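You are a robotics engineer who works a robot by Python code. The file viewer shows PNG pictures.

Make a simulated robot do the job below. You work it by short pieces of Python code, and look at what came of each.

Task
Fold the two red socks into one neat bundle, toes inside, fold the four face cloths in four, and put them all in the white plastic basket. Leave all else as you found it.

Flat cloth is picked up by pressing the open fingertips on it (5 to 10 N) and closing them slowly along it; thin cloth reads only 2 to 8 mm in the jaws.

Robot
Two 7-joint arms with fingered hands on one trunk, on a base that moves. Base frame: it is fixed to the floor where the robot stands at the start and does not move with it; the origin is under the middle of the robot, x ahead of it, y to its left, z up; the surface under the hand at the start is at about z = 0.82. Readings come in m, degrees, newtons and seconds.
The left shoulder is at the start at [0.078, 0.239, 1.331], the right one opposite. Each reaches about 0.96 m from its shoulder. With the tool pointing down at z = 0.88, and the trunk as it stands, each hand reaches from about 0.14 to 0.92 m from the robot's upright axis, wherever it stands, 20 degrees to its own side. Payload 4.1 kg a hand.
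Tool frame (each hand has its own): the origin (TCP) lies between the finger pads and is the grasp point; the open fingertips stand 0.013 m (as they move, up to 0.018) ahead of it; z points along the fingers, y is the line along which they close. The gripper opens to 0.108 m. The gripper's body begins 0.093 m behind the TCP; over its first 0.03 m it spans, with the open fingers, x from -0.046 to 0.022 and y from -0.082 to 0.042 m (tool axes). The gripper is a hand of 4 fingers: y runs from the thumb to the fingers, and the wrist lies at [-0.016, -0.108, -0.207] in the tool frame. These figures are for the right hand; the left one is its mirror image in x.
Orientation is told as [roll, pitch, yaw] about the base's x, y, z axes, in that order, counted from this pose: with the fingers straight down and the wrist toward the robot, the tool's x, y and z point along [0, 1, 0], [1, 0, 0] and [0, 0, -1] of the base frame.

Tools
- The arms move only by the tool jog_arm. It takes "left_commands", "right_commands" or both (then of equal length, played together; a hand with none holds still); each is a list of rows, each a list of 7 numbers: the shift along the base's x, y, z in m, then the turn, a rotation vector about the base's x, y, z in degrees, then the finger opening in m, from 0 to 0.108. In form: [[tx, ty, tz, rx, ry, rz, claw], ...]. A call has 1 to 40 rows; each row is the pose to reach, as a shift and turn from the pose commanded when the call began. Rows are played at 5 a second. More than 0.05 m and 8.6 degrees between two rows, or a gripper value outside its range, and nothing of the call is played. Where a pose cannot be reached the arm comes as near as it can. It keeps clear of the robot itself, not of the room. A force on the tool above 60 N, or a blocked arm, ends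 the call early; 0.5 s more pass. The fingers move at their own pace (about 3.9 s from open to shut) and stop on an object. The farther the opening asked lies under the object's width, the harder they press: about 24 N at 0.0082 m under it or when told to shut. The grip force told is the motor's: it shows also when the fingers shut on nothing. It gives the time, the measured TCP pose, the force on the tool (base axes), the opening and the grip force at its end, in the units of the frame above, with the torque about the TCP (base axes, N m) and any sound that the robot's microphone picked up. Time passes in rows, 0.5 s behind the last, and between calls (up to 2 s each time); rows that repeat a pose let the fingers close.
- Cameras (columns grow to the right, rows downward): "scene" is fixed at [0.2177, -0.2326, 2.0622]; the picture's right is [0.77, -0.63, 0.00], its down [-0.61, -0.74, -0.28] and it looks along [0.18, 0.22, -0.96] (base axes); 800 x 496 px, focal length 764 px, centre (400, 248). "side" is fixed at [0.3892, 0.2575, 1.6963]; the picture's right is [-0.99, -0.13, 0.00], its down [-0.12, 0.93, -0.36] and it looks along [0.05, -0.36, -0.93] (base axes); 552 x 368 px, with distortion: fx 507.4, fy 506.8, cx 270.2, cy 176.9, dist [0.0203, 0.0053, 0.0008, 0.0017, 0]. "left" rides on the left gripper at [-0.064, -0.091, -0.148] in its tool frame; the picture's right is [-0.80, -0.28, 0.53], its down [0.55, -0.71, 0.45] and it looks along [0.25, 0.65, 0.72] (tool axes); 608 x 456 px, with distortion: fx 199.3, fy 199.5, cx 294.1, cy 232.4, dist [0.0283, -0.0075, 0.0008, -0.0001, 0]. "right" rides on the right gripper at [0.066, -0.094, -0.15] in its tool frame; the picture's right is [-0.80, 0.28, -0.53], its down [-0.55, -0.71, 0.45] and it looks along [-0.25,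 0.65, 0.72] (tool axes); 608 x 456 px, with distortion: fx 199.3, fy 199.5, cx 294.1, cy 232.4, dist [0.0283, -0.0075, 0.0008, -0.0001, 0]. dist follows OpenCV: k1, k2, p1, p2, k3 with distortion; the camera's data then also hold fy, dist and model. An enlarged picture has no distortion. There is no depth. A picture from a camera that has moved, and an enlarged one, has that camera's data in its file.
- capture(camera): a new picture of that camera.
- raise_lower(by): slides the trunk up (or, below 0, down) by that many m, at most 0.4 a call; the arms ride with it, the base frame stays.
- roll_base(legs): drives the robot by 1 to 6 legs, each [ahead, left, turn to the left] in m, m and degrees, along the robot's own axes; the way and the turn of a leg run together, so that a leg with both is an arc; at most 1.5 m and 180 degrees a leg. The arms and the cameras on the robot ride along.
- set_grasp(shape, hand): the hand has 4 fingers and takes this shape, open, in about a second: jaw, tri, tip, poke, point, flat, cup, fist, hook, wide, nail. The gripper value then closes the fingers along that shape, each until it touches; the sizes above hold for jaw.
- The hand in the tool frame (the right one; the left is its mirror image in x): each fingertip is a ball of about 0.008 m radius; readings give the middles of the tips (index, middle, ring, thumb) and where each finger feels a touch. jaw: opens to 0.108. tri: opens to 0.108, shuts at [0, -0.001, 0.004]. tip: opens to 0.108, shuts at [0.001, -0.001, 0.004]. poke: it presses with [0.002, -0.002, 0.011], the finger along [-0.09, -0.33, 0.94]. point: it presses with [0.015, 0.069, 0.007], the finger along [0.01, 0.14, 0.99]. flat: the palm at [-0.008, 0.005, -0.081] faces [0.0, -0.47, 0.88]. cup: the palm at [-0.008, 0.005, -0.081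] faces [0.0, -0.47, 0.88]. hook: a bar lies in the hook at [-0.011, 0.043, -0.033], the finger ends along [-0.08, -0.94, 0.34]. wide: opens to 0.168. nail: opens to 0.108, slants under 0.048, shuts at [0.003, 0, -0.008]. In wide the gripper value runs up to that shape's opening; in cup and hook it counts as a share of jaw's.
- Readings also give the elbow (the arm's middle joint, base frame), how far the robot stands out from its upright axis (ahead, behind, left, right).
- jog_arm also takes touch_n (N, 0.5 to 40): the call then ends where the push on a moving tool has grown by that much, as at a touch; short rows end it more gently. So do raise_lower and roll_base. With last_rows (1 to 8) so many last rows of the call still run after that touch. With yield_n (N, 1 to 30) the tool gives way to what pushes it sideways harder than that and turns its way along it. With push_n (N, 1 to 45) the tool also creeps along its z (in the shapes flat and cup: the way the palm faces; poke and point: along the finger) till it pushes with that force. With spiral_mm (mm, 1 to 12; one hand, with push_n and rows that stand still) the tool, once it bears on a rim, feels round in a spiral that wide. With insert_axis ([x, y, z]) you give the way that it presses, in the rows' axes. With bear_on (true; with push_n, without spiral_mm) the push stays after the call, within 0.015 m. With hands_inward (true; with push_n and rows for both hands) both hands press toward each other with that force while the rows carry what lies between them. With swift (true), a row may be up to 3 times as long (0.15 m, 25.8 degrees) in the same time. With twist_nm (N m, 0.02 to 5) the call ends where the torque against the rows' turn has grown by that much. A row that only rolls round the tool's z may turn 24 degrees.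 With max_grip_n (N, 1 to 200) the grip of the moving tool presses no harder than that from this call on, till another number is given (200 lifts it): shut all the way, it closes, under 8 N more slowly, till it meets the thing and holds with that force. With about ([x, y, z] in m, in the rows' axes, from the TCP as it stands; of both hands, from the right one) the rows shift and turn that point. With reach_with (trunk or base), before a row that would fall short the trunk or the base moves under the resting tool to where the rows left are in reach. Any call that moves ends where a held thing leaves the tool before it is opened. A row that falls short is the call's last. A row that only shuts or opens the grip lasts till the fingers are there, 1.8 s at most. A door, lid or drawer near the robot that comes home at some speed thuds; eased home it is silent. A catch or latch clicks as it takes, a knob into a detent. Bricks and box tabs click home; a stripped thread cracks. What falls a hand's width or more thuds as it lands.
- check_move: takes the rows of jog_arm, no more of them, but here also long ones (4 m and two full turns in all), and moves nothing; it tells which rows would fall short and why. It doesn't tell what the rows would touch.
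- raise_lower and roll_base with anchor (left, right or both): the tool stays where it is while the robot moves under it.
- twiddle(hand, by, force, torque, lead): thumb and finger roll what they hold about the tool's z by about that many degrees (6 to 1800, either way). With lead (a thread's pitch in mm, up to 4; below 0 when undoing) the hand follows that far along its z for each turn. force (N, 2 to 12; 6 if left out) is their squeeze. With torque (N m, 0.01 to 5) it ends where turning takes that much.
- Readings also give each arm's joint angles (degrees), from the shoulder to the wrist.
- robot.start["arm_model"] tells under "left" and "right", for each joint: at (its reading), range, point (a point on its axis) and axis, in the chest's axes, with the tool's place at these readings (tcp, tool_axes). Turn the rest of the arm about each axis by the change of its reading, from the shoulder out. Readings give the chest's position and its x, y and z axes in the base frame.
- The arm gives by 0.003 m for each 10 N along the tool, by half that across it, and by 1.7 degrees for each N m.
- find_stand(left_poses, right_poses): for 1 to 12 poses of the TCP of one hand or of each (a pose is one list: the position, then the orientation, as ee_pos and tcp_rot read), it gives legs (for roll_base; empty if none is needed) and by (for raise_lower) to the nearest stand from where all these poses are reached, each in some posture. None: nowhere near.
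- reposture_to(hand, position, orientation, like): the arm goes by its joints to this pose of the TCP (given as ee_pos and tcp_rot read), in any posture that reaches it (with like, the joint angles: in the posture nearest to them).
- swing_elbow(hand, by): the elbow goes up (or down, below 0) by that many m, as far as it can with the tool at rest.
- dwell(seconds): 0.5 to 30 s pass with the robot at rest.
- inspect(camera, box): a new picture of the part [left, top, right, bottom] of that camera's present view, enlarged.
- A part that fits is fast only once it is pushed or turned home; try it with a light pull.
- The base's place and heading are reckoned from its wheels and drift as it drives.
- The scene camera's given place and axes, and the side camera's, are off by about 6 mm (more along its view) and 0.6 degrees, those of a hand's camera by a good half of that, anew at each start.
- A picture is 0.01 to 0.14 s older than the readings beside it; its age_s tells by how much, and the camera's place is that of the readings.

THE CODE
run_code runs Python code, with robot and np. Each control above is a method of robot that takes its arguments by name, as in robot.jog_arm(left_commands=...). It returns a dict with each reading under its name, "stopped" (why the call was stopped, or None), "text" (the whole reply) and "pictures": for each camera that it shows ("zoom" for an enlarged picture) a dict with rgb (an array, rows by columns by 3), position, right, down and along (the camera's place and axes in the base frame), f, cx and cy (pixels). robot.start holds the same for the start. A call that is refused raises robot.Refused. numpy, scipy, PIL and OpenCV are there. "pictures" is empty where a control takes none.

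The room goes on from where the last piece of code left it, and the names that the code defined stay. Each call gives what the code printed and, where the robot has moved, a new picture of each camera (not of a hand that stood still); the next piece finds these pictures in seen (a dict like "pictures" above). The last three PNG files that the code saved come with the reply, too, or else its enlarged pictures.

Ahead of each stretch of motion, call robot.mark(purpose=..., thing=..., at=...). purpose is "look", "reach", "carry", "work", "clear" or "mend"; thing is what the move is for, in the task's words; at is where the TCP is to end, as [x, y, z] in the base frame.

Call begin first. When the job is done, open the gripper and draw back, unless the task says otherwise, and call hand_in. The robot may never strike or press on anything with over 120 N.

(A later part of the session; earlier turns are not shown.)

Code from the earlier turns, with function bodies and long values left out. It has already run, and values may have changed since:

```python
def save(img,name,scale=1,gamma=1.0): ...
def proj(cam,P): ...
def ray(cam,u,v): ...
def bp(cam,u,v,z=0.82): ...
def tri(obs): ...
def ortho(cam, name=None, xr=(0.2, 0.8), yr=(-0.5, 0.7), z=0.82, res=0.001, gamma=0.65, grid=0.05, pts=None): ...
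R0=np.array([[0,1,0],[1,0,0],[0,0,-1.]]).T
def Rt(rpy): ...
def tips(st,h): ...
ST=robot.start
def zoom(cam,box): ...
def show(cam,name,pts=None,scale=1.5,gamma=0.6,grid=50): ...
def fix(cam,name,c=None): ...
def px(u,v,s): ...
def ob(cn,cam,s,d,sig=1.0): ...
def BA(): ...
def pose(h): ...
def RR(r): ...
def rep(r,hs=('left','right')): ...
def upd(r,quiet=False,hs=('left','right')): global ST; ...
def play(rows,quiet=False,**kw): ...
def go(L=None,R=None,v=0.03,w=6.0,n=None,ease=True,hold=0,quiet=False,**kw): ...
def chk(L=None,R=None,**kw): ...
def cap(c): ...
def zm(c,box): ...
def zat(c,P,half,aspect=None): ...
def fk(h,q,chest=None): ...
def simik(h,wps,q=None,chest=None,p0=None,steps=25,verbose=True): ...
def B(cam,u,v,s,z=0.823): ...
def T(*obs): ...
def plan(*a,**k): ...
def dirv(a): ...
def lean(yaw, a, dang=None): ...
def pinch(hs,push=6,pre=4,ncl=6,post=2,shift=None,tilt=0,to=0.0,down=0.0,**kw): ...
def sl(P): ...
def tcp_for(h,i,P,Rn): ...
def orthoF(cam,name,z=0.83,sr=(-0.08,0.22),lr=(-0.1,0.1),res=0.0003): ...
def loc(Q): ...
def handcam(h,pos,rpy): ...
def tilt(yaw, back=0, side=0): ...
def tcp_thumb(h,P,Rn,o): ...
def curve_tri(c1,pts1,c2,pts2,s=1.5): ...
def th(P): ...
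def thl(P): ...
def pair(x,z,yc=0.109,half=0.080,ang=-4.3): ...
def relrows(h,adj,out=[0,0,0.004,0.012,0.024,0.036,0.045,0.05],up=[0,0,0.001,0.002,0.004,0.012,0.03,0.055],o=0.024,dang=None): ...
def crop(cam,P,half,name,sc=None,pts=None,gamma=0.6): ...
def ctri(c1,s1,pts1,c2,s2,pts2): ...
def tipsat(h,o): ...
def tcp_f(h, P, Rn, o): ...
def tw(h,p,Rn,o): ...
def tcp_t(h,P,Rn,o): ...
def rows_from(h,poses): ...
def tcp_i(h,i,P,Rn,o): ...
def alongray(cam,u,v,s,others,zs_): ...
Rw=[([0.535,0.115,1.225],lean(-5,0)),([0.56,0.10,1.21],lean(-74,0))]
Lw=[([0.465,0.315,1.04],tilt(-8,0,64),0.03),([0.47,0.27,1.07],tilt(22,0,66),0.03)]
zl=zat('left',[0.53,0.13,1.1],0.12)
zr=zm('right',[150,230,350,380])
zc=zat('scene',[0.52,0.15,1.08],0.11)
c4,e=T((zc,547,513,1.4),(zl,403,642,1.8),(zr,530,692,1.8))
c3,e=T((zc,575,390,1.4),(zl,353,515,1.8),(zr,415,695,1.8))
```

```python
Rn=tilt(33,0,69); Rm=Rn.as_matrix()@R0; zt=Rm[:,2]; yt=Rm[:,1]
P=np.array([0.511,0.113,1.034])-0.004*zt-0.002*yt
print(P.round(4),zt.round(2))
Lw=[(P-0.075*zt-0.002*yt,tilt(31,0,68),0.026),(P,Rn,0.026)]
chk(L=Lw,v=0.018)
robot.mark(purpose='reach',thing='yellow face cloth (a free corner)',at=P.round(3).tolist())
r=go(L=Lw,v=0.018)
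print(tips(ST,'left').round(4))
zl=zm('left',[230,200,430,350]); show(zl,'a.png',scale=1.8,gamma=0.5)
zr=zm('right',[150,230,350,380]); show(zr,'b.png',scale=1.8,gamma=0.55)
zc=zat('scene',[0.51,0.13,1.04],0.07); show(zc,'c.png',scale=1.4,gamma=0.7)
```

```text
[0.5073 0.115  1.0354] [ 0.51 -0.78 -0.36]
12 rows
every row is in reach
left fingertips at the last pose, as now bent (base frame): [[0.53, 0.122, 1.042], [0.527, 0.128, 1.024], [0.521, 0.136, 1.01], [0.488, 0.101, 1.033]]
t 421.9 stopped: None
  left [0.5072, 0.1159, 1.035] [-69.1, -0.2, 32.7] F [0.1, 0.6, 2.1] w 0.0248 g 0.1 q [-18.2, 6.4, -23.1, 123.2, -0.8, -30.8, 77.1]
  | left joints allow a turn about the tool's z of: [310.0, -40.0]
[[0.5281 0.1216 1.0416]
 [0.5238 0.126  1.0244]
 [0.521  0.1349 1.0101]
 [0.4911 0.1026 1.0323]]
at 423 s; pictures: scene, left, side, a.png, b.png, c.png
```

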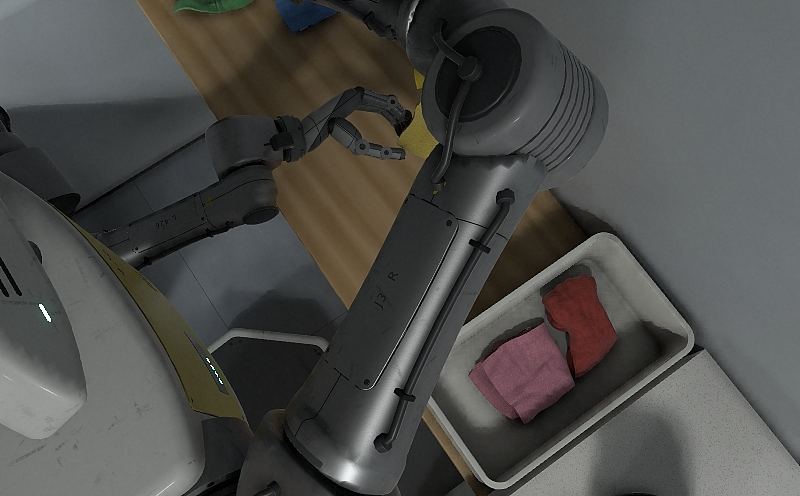

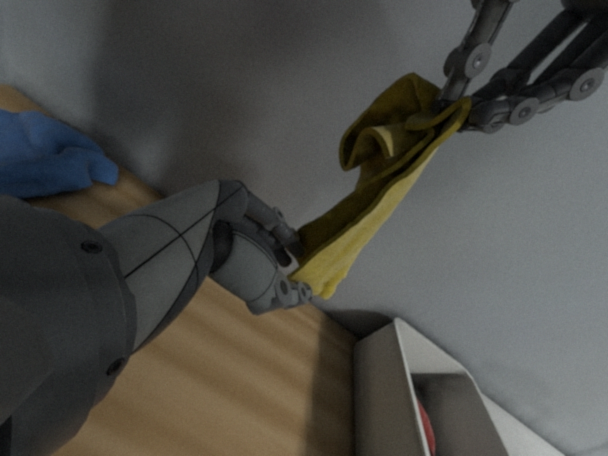

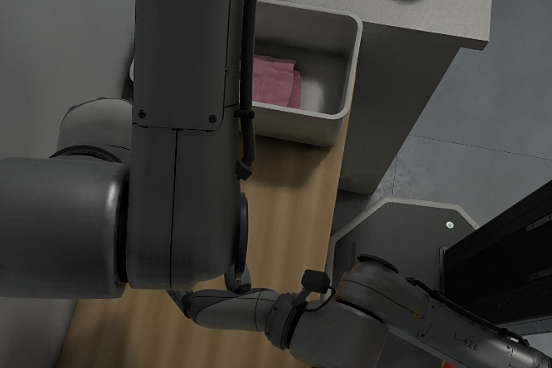

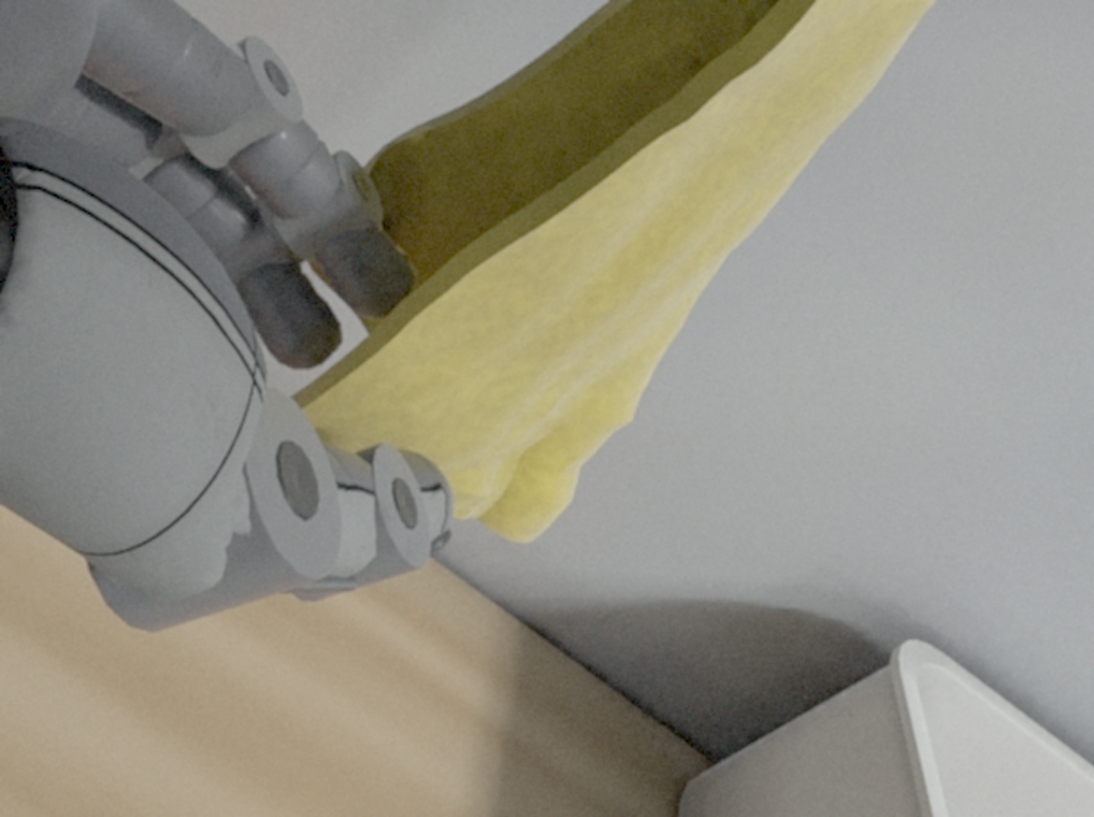

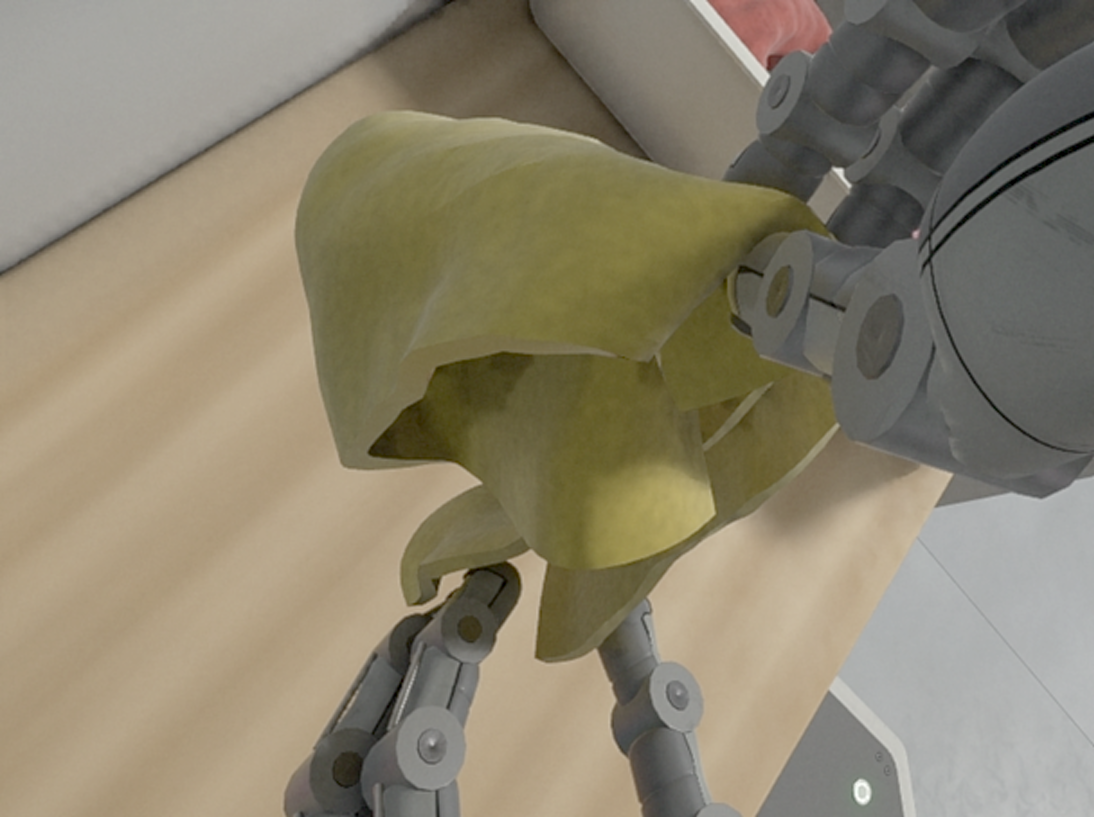

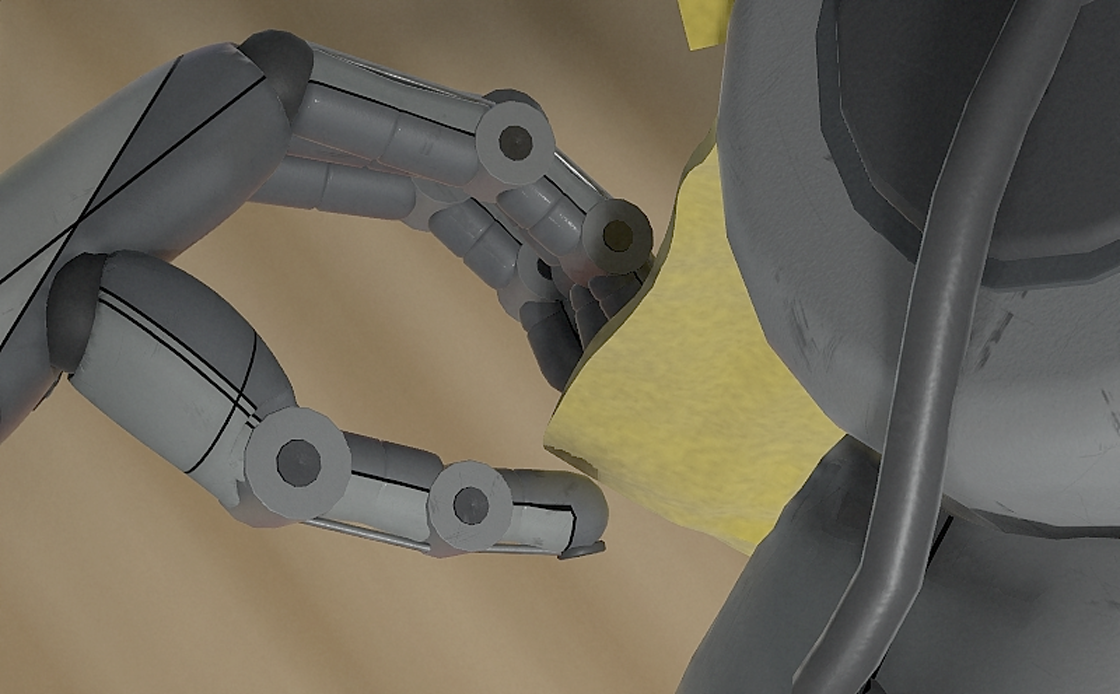

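```python
c4,e=T((zc,545,445,1.4),(zr,537,658,1.8)); print(c4.round(4),e)
p,_=pose('left'); Rm=Rt(ST['left_tcp_rot'])
print('tool',((c4-p)@Rm).round(4))
E=ctri(zl,1.8,[(310,397),(380,340),(450,275),(530,225)],zr,1.8,[(537,658),(570,655),(590,645),(630,605),(670,560),(750,515),(835,430)])
print(((E-p)@Rm).round(4))
print(ST['left_fingertips'])
```

```text
[0.5011 0.1212 1.0198] 6.1
tool [ 0.0169 -0.0023 -0.0018]
(310, 397) [0.505 0.123 1.029] 1.7
(380, 340) [0.504 0.121 1.047] 0.1
(450, 275) [0.506 0.12  1.064] 0.1
(530, 225) [0.509 0.115 1.078] 0.1
[[ 0.0085  0.0019 -0.0042]
 [-0.0093  0.0006 -0.0103]
 [-0.0258  0.0014 -0.014 ]
 [-0.0409  0.0012 -0.014 ]]
[[-0.0084, 0.0207, 0.0037], [0.0098, 0.0194, 0.0042], [0.0264, 0.0218, 0.0009], [0.0016, -0.0208, 0.0033]]
at 423 s; pictures: none, as the robot has not moved
```

```python
p,r0=pose('left'); Rm=Rt(ST['left_tcp_rot']); d=0.007*Rm[:,2]-0.003*Rm[:,0]
rows=np.array([np.r_[d*0.6,0,0,0,0.020],np.r_[d,0,0,0,0.012],np.r_[d,0,0,0,0.005],np.r_[d,0,0,0,0],np.r_[d,0,0,0,0],np.r_[d,0,0,0,0]])
r=play({'left':rows})
zr=zm('right',[150,230,350,380]); show(zr,'b.png',scale=1.8,gamma=0.55)
zl=zm('left',[230,200,430,350]); show(zl,'a.png',scale=1.8,gamma=0.5)
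Rw=[([0.555,0.05,1.17],lean(-45,0),0),([0.54,0.025,1.11],lean(-15,0),0),([0.535,0.02,1.09],tilt(-5,0,-5),0.03),([0.52,0.02,1.04],tilt(10,0,-35),0.03),([0.50,0.07,1.01],tilt(18,0,-66),0.03)]
Lw=[([0.505,0.155,1.06],tilt(28,0,58),0),([0.50,0.195,1.11],tilt(20,0,38),0),([0.50,0.20,1.125],tilt(17,0,32),0),([0.50,0.24,1.18],tilt(12,0,10),0),([0.50,0.27,1.22],tilt(10,0,-8),0)]
chk(L=Lw,R=Rw,v=0.022,w=6)
simik('right',[(w[0],w[1]) for w in Rw]); simik('left',[(w[0],w[1]) for w in Lw])
```

```text
t 425.1 stopped: None
  left [0.511, 0.1097, 1.0352] [-69.1, -0.1, 32.7] F [-0.5, 0.7, 2.3] w 0.0024 g 24.0 q [-17.5, 5.9, -23.7, 122.5, -2.2, -30.9, 78.2]
  | left_mean force: [-0.4, 0.74, 2.39]
  | right_mean force: [-1.03, -0.08, 0.86]
  | left joints allow a turn about the tool's z of: [310.0, -40.0]
25 rows
left hand would fall short: row 18, 19, 20, 21, 22, 23, 24, 25 (row 18: joint 4, 6 at its end (1 is at the shoulder); short by 0.012 m and 4.0 degrees; the last pose is in reach with the trunk moved by -0.15 m; with reach_with the robot looks for a place from which the rows are in reach)
left fingertips at the last pose, as now bent (base frame): [[0.51, 0.261, 1.216], [0.504, 0.282, 1.219], [0.499, 0.296, 1.224], [0.496, 0.267, 1.219]]
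right fingertips at the last pose, as now bent (base frame): [[0.51, 0.081, 1.016], [0.509, 0.072, 0.999], [0.508, 0.06, 0.985], [0.495, 0.07, 1.012]]
right [0.555 0.05  1.17 ] err 0.000 q [ 114.   18. -109.  111.   85.  -82.  158.] elbow [ 0.444 -0.164  1.577] wrist [0.467 0.115 1.377]
right [0.54  0.025 1.11 ] err 0.000 q [ 108.   24. -120.  123.   54.  -70.  149.] elbow [ 0.459 -0.214  1.548] wrist [0.431 0.037 1.317]
right [0.535 0.02  1.09 ] err 0.000 q [ 104.   28. -124.  125.   37.  -65.  148.] elbow [ 0.465 -0.255  1.524] wrist [ 0.424 -0.005  1.295]
right [0.52 0.02 1.04] err 0.000 q [  75.   46. -116.  115.  -13.  -37.  155.] elbow [ 0.425 -0.414  1.378] wrist [ 0.436 -0.129  1.2  ]
right [0.5  0.07 1.01] err 0.000 q [ 31.  37. -71.  92. -39.   5. 156.] elbow [ 0.283 -0.425  1.151] wrist [ 0.458 -0.15   1.079]
left [0.505 0.155 1.06 ] err 0.000 q [-12.  19. -23. 131.   4. -48.  79.] elbow [0.013 0.351 1.05 ] wrist [0.323 0.267 1.156]
left [0.5   0.195 1.11 ] err 0.000 q [  1.  35. -22. 141.  15. -75.  78.] elbow [0.103 0.448 1.092] wrist [0.35  0.29  1.263]
left [0.5   0.2   1.125] err 0.000 q [  6.  38. -23. 143.  19. -82.  77.] elbow [0.137 0.466 1.11 ] wrist [0.36  0.286 1.292]
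left [0.5  0.24 1.18] err 0.015 q [  22.   45.  -24.  144.   29. -108.   71.] elbow [0.234 0.489 1.168] wrist [0.395 0.271 1.375]
left [0.5  0.27 1.22] err 0.017 q [  39.   57.  -36.  144.   40. -115.   76.] elbow [0.293 0.528 1.275] wrist [0.413 0.244 1.423]
at 425 s; pictures: scene, left, side, b.png, a.png
```

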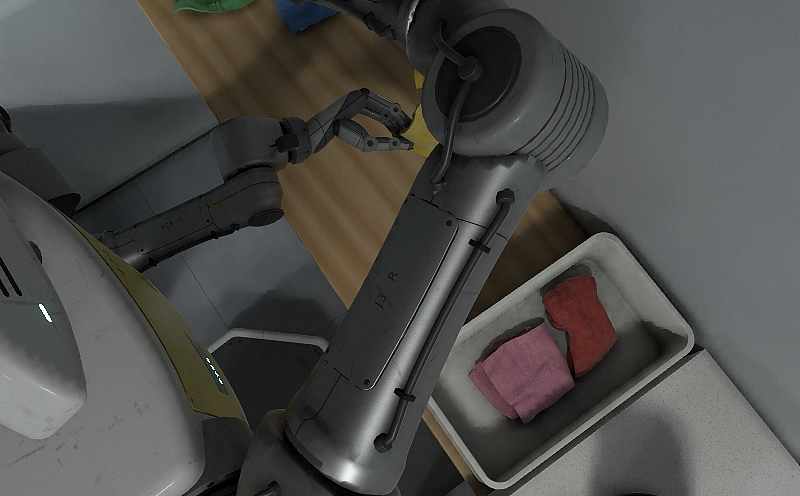

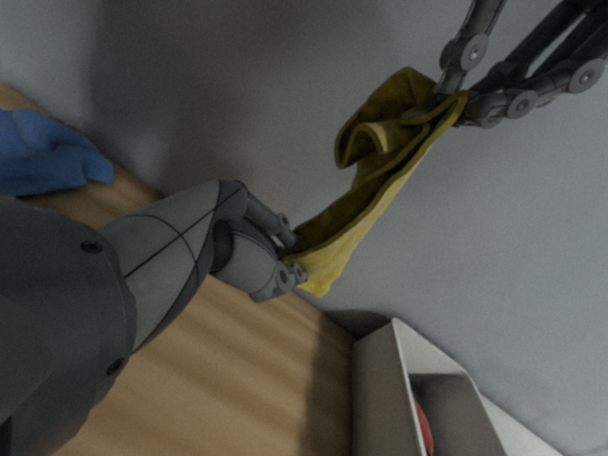

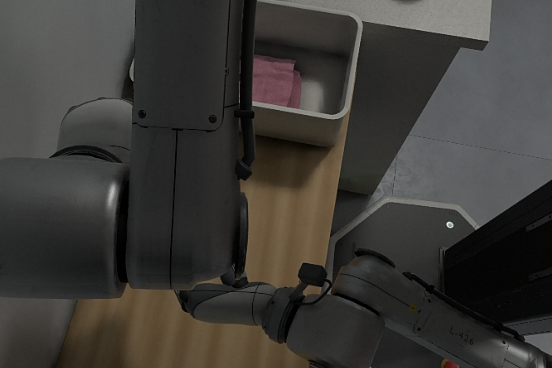

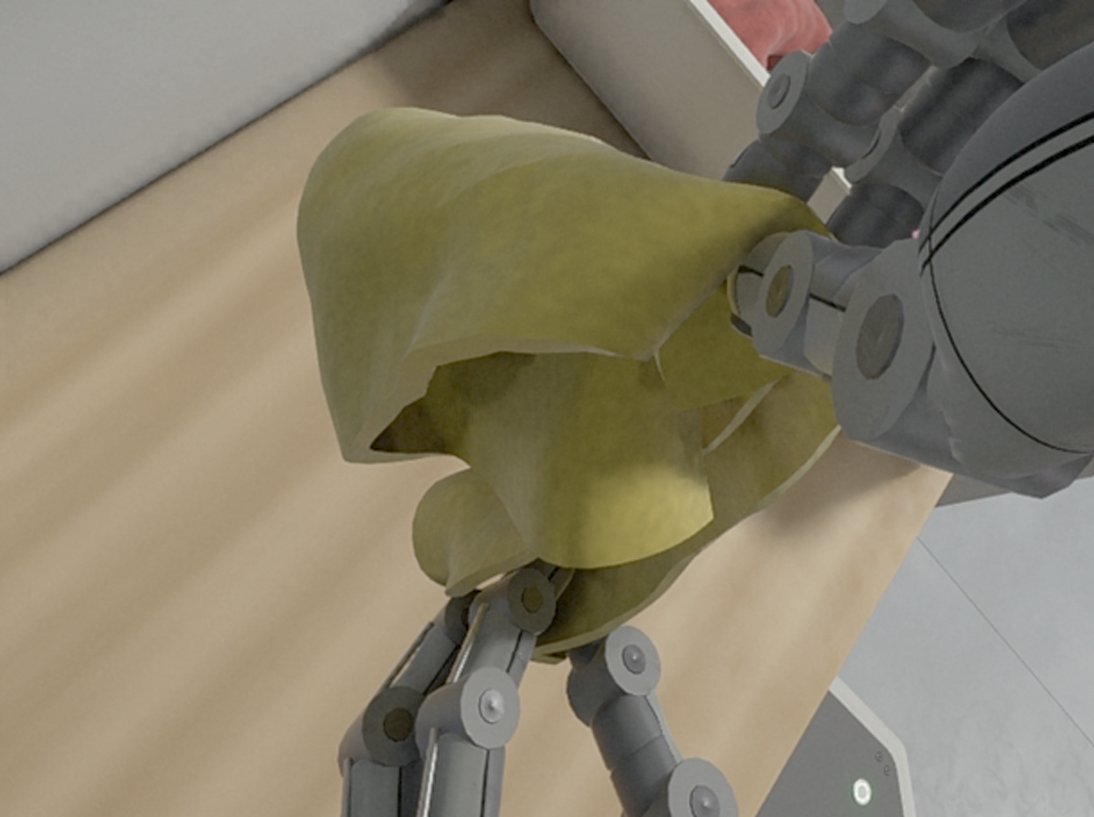

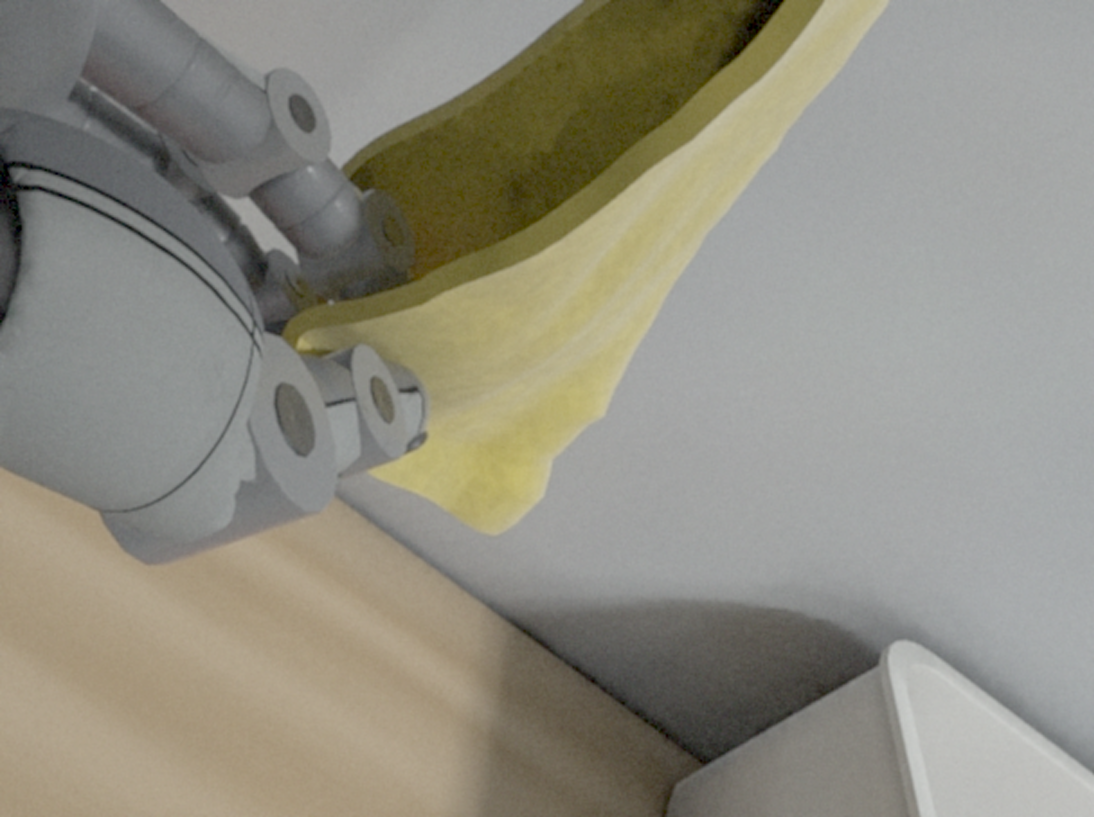

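```python
Rw=[([0.56,0.05,1.17],lean(-45,0),0),([0.55,0.03,1.11],lean(-15,0),0),([0.545,0.025,1.09],tilt(-5,0,-5),0.03),([0.54,0.02,1.04],tilt(6,0,-35),0.03),([0.54,0.07,1.01],tilt(10,0,-66),0.03)]
Lw=[([0.515,0.16,1.06],tilt(22,0,58),0),([0.525,0.20,1.105],tilt(10,0,38),0),([0.53,0.205,1.12],tilt(7,0,32),0),([0.545,0.245,1.175],tilt(0,3,10),0),([0.555,0.27,1.215],tilt(-5,4,-8),0)]
chk(L=Lw,R=Rw,v=0.022,w=6)
simik('left',[(w[0],w[1]) for w in Lw])
rows=plan(L=Lw,R=Rw,v=0.022,w=6); pl,_=pose('left'); pr,_=pose('right')
print(np.c_[np.linalg.norm(pl+rows['left'][:,:3]-pr-rows['right'][:,:3],axis=1),rows['right'][:,6]].round(3).T)
```

```text
25 rows
every row is in reach
left fingertips at the last pose, as now bent (base frame): [[0.562, 0.259, 1.21], [0.562, 0.28, 1.213], [0.561, 0.296, 1.219], [0.55, 0.268, 1.214]]
right fingertips at the last pose, as now bent (base frame): [[0.551, 0.08, 1.016], [0.55, 0.071, 0.999], [0.547, 0.059, 0.985], [0.536, 0.071, 1.012]]
left [0.515 0.16  1.06 ] err 0.000 q [ -9.  27. -23. 129.  13. -45.  79.] elbow [0.038 0.402 1.067] wrist [0.346 0.29  1.156]
left [0.525 0.2   1.105] err 0.000 q [  6.  46. -24. 136.  29. -63.  76.] elbow [0.134 0.507 1.144] wrist [0.394 0.319 1.258]
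left [0.53  0.205 1.12 ] err 0.000 q [ 11.  50. -26. 136.  32. -68.  74.] elbow [0.164 0.521 1.167] wrist [0.407 0.314 1.287]
left [0.545 0.245 1.175] err 0.000 q [ 29.  59. -30. 137.  45. -86.  67.] elbow [0.249 0.546 1.257] wrist [0.447 0.297 1.381]
left [0.555 0.27  1.215] err 0.000 q [ 42.  62. -37. 136.  48. -98.  59.] elbow [0.296 0.54  1.308] wrist [0.461 0.265 1.429]
[[0.178 0.173 0.168 0.165 0.163 0.161 0.16  0.161 0.163 0.168 0.173 0.179 0.186 0.197 0.211 0.227 0.243 0.257 0.269 0.277 0.283 0.286 0.287 0.287 0.287]
 [0.    0.    0.    0.    0.    0.    0.    0.    0.    0.    0.    0.021 0.03  0.03  0.03  0.03  0.03  0.03  0.03  0.03  0.03  0.03  0.03  0.03  0.03 ]]
at 425 s; pictures: scene, side
```

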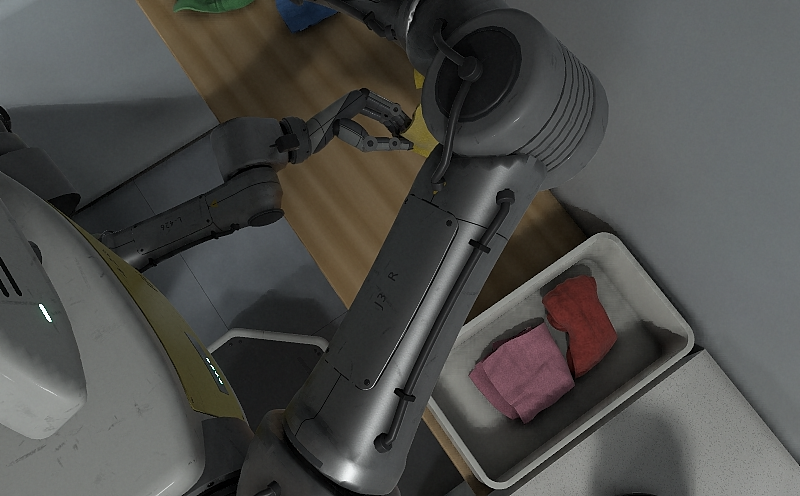

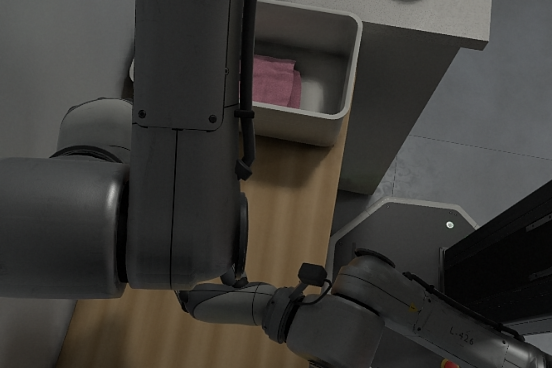

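```python
Rw=[([0.56,0.05,1.17],lean(-45,0),0),([0.55,0.035,1.115],lean(-17,0),0),([0.545,0.035,1.095],tilt(-7,0,-5),0.03),([0.535,0.07,1.04],tilt(6,0,-33),0.03),([0.53,0.135,1.015],tilt(12,0,-62),0.03)]
Lw=[([0.515,0.16,1.06],tilt(22,0,58),0),([0.525,0.20,1.105],tilt(10,0,38),0),([0.53,0.21,1.12],tilt(7,0,32),0),([0.545,0.265,1.175],tilt(0,3,10),0),([0.555,0.31,1.215],tilt(-5,4,-8),0)]
simik('right',[(w[0],w[1]) for w in Rw]+[([0.54,0.25,1.0],tilt(12,0,-70))])
rows=plan(L=Lw,R=Rw,v=0.022,w=6); rows['right'][8:,6]=0.03
print(np.c_[np.linalg.norm(pl+rows['left'][:,:3]-pr-rows['right'][:,:3],axis=1),rows['right'][:,6]].round(3).T)
print(robot.check_move(left_commands=rows['left'].round(5).tolist(),right_commands=rows['right'].round(5).tolist())['text'])
```

```text
right [0.56 0.05 1.17] err 0.000 q [ 114.   18. -109.  110.   85.  -82.  157.] elbow [ 0.445 -0.165  1.575] wrist [0.472 0.115 1.377]
right [0.55  0.035 1.115] err 0.000 q [ 109.   23. -119.  120.   57.  -70.  148.] elbow [ 0.458 -0.205  1.549] wrist [0.442 0.051 1.322]
right [0.545 0.035 1.095] err 0.000 q [ 104.   26. -122.  122.   41.  -65.  148.] elbow [ 0.465 -0.24   1.526] wrist [0.433 0.014 1.3  ]
right [0.535 0.07  1.04 ] err 0.000 q [  79.   37. -117.  113.   -4.  -45.  156.] elbow [ 0.452 -0.354  1.382] wrist [ 0.441 -0.067  1.205]
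right [0.53  0.135 1.015] err 0.000 q [ 44.  31. -84.  90. -40. -11. 167.] elbow [ 0.351 -0.377  1.183] wrist [ 0.464 -0.074  1.098]
right [0.54 0.25 1.  ] err 0.000 q [ 35.  10. -68.  69. -46.  -1. 161.] elbow [ 0.307 -0.251  1.107] wrist [0.476 0.032 1.056]
[[0.179 0.173 0.168 0.165 0.163 0.161 0.16  0.159 0.162 0.166 0.17  0.175 0.184 0.194 0.206 0.218 0.23  0.239 0.248 0.255 0.26  0.264 0.266 0.267]
 [0.    0.    0.    0.    0.    0.    0.    0.    0.03  0.03  0.03  0.03  0.03  0.03  0.03  0.03  0.03  0.03  0.03  0.03  0.03  0.03  0.03  0.03 ]]
every row is in reach
left fingertips at the last pose, as now bent (base frame): [[0.562, 0.299, 1.21], [0.562, 0.32, 1.213], [0.561, 0.336, 1.219], [0.55, 0.308, 1.214]]
right fingertips at the last pose, as now bent (base frame): [[0.541, 0.146, 1.021], [0.54, 0.135, 1.004], [0.537, 0.123, 0.991], [0.525, 0.136, 1.017]]
at 425 s; pictures: scene, side
```

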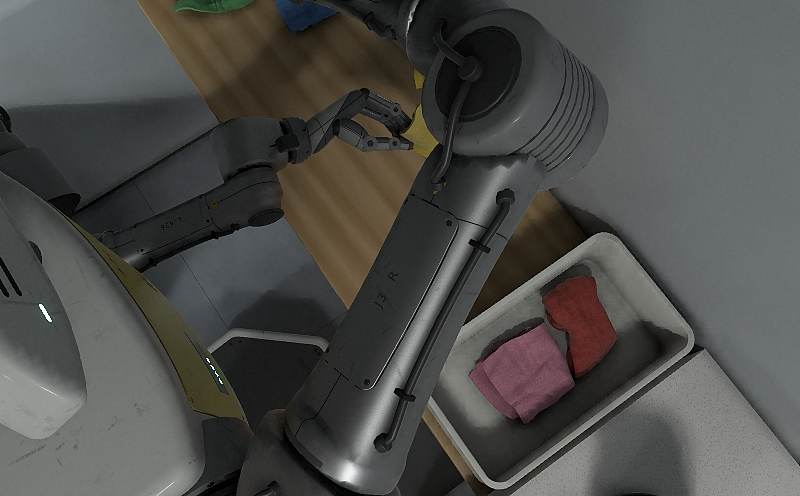

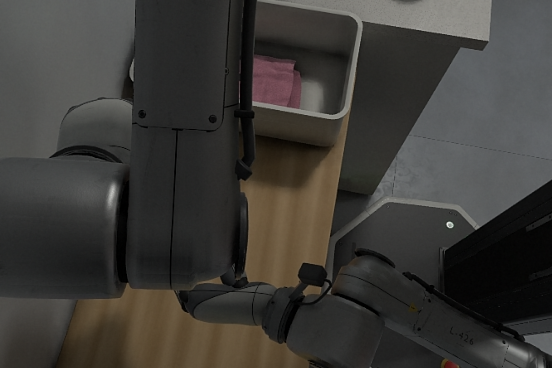

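```python
robot.mark(purpose='work',thing='yellow face cloth (hang it from one corner)',at=[0.555,0.31,1.215])
r=play(rows)
print(ST['right_elbow'])
zr=zat('right',[0.55,0.29,1.07],0.17); show(zr,'a.png',scale=1.8,gamma=0.55)
zl=zm('left',[260,230,480,395]); show(zl,'b.png',scale=1.8,gamma=0.5)
zc=zat('scene',[0.53,0.27,1.04],0.13); show(zc,'c.png',scale=1.4,gamma=0.7)
```

```text
t 430.4 stopped: None
  left [0.5557, 0.3101, 1.2149] [7.6, 4.0, -4.8] F [0.8, -0.9, -1.0] w 0.0 g 23.8 q [39.6, 70.3, -35.9, 136.4, 50.9, -90.3, 57.9]
  right [0.5303, 0.134, 1.0145] [62.0, 0.2, 12.0] F [-3.3, -0.1, -1.0] w 0.0308 g 0.0 q [40.1, 30.8, -79.9, 93.7, -22.7, -13.6, 145.7]
  | left joints allow a turn about the tool's z of: [230.0, -100.0]
  | right joints allow a turn about the tool's z of: [180.0, -360.0]
[0.332, -0.38, 1.162]
at 433 s; pictures: scene, right, left, side, a.png, b.png, c.png
```

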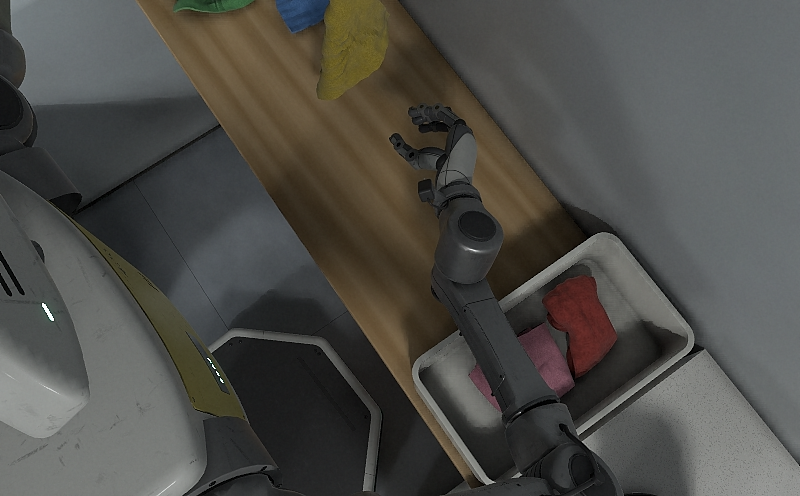

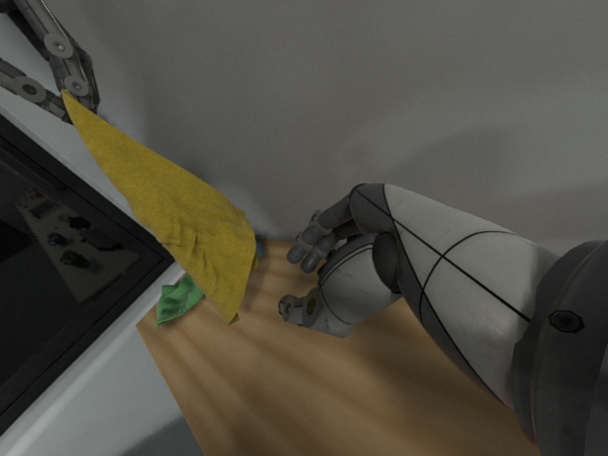

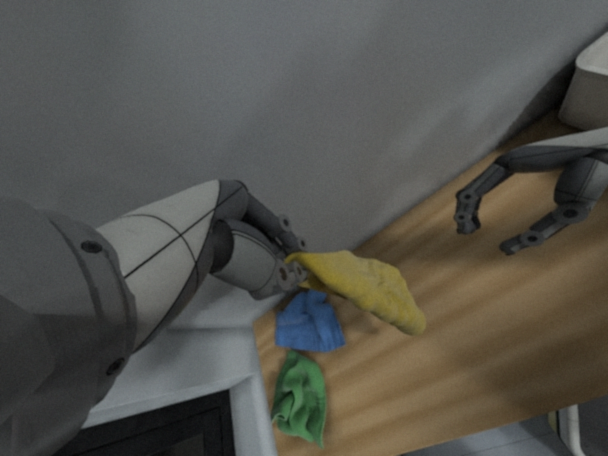

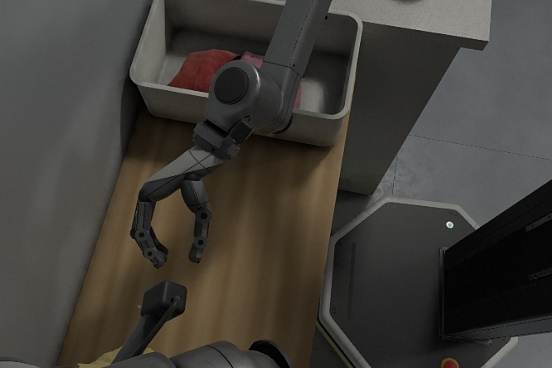

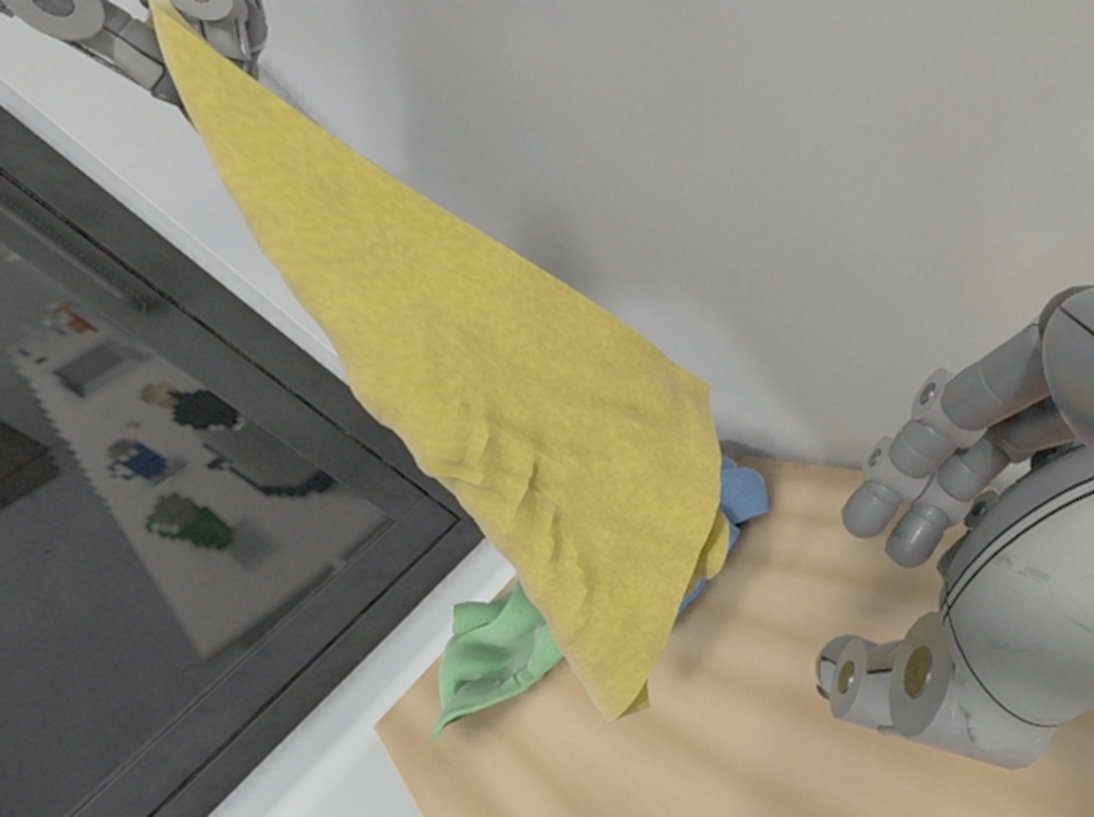

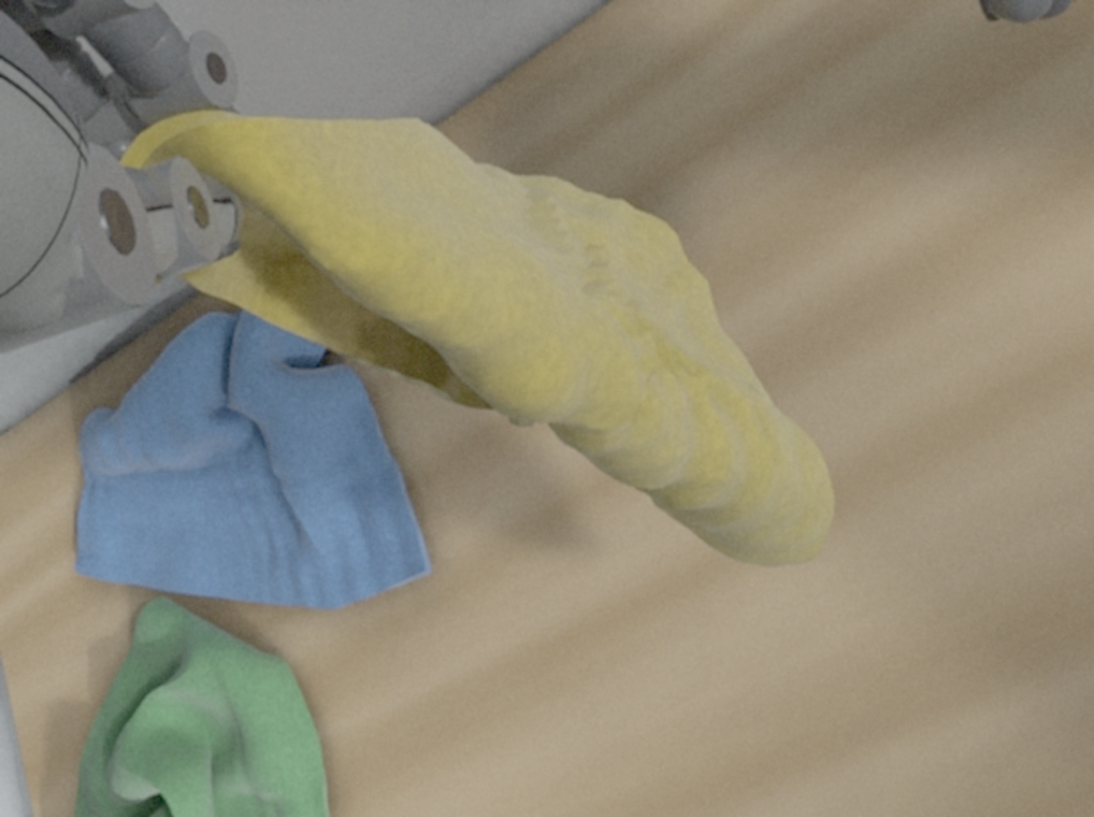

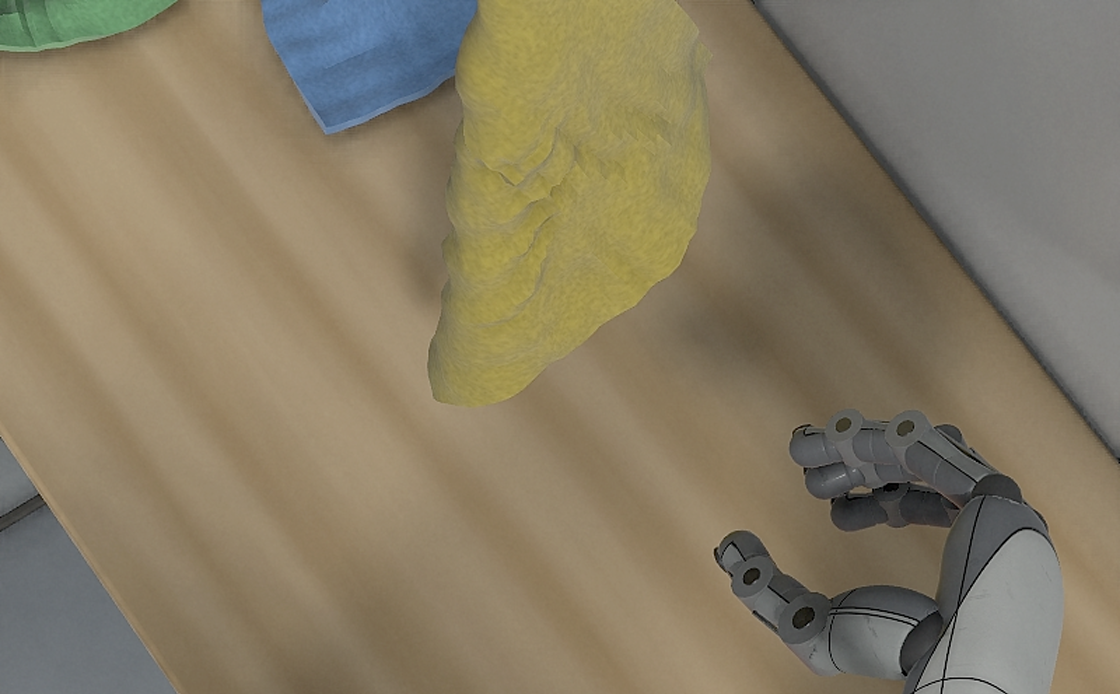

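```python
print(T((zr,710,385,1.8),(zc,710,55,1.4)),T((zr,710,385,1.8),(zl,420,120,1.8)))
print('low',T((zr,612,720,1.8),(zc,437,400,1.4)),T((zr,612,720,1.8),(zl,820,550,1.8)))
print('edge c1->'); ctri(zr,1.8,[(712,410),(720,470),(710,530),(685,600),(650,680)],zc,1.4,[(710,55),(706,100),(710,170),(695,235),(680,268),(620,315),(560,360),(505,400)])
print('edge c1->L'); ctri(zr,1.8,[(712,410),(720,470),(710,530),(685,600),(650,680)],zl,1.8,[(420,120),(480,165),(550,178),(625,200),(680,240),(720,320),(770,400),(830,480)])
print('top edge'); ctri(zr,1.8,[(680,368),(600,308),(500,245),(400,183),(300,115)],zl,1.8,[(420,120),(350,120),(290,118),(230,112),(180,115)])
z2=zat('scene',[0.58,0.30,1.02],0.07); show(z2,'a.png',scale=1.4,gamma=0.7)
z3=zm('right',[190,180,300,262]); show(z3,'b.png',scale=1.8,gamma=0.55)
```

```text
(array([0.6279, 0.304 , 1.0138]), np.float64(0.8)) (array([0.6349, 0.307 , 1.0137]), np.float64(7.6))
low (array([0.4703, 0.2792, 0.9578]), np.float64(2.5)) (array([0.4703, 0.2959, 0.9466]), np.float64(3.4))
edge c1->
(712, 410) [0.599 0.267 1.022] 0.0
(720, 470) [0.571 0.244 1.012] 0.1
(710, 530) [0.549 0.245 0.998] 0.0
(685, 600) [0.522 0.251 0.983] 0.2
(650, 680) [0.491 0.256 0.971] 0.3
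edge c1->L
(712, 410) [0.616 0.299 1.006] 0.3
(720, 470) [0.584 0.272 0.996] 0.1
(710, 530) [0.556 0.263 0.986] 0.4
(685, 600) [0.528 0.273 0.968] 0.3
(650, 680) [0.493 0.278 0.955] 0.4
top edge
(680, 368) [0.625 0.303 1.034] 7.7
(600, 308) [0.603 0.291 1.083] 3.4
(500, 245) [0.583 0.282 1.126] 1.9
(400, 183) [0.568 0.275 1.157] 0.6
(300, 115) [0.559 0.276 1.184] 0.0
at 437 s; pictures: a.png, b.png
```

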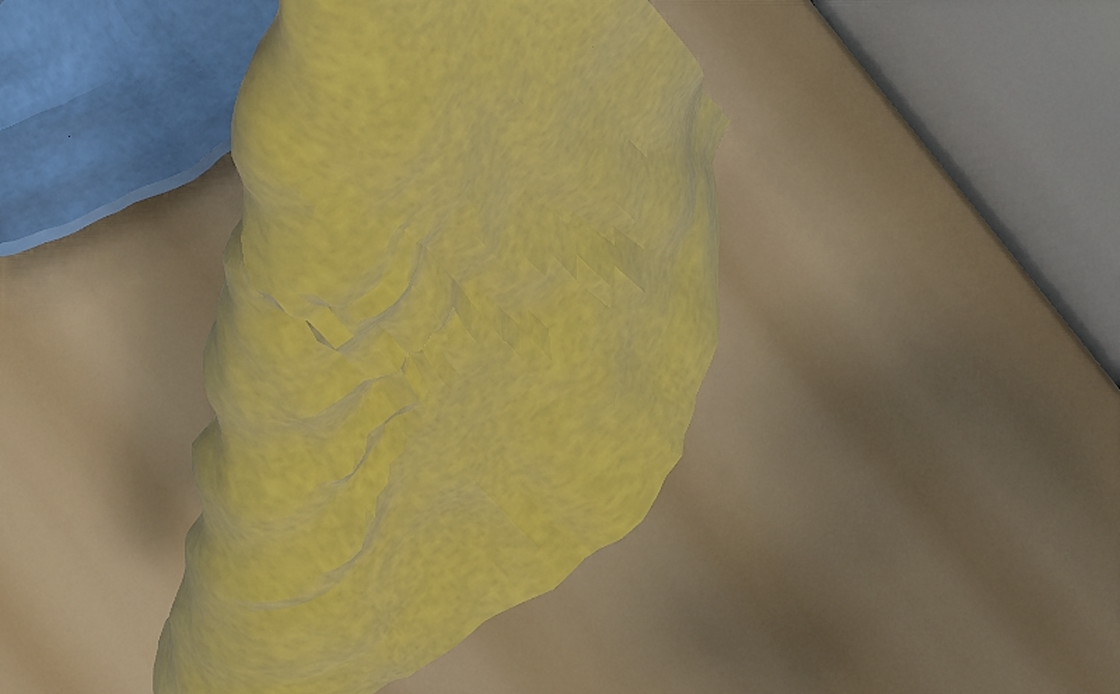

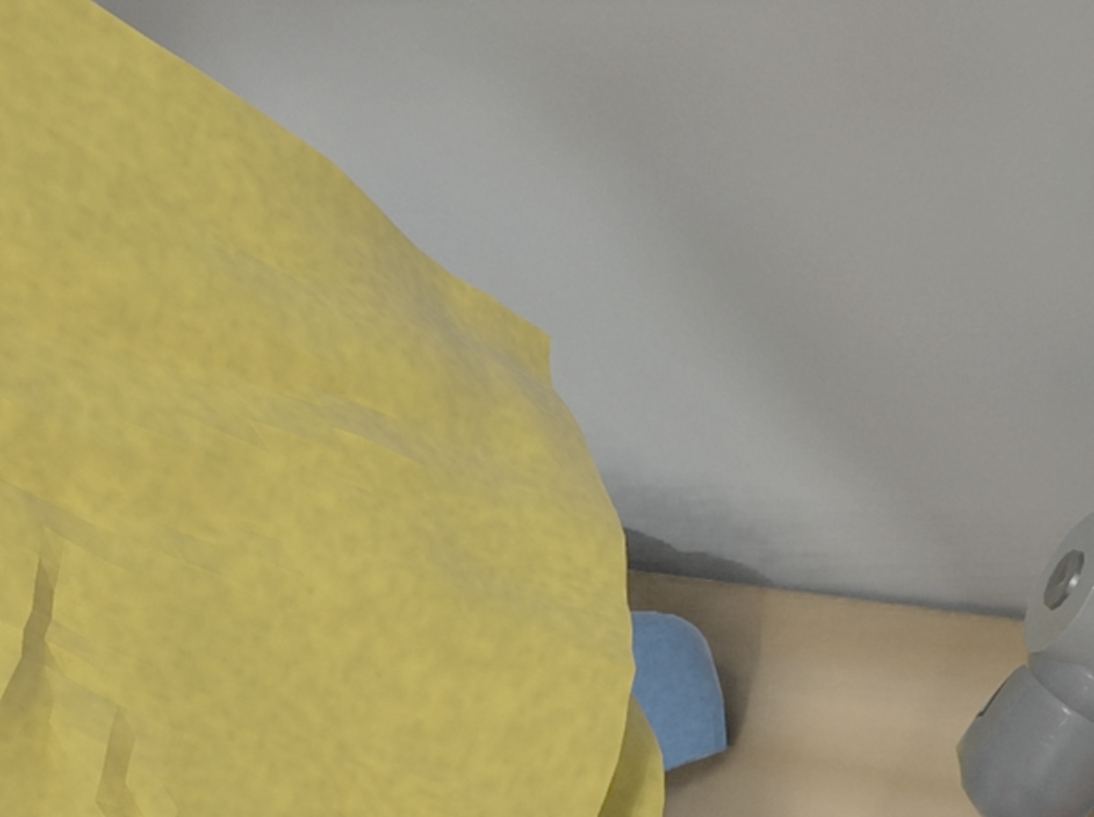

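```python
Lw=[([0.535,0.325,1.22],tilt(-103,2,-6),0)]
Rw=[([0.54,0.155,1.03],tilt(18,0,-66),0.03)]
chk(L=Lw,R=Rw,w=6)
r=go(L=Lw,R=Rw,w=6)
```

```text
18 rows
every row is in reach
left fingertips at the last pose, as now bent (base frame): [[0.522, 0.32, 1.215], [0.542, 0.316, 1.216], [0.561, 0.318, 1.223], [0.534, 0.329, 1.218]]
right fingertips at the last pose, as now bent (base frame): [[0.559, 0.169, 1.037], [0.561, 0.162, 1.02], [0.565, 0.152, 1.005], [0.517, 0.151, 1.029]]
t 443.2 stopped: None
  left [0.5349, 0.3253, 1.2199] [6.2, 1.8, -103.1] F [-0.7, -0.1, 0.5] w 0.0 g 24.3 q [40.9, 74.8, -25.4, 113.8, 115.2, -82.3, -60.0]
  right [0.5394, 0.1557, 1.0307] [66.0, 0.0, 17.7] F [-4.5, 1.3, 0.3] w 0.0308 g 0.1 q [41.7, 28.0, -77.8, 88.2, -20.1, -3.5, 144.3]
  | left joints allow a turn about the tool's z of: [140.0, -190.0]
  | right joints allow a turn about the tool's z of: [70.0, -100.0]
at 443 s; pictures: scene, right, left, side
```

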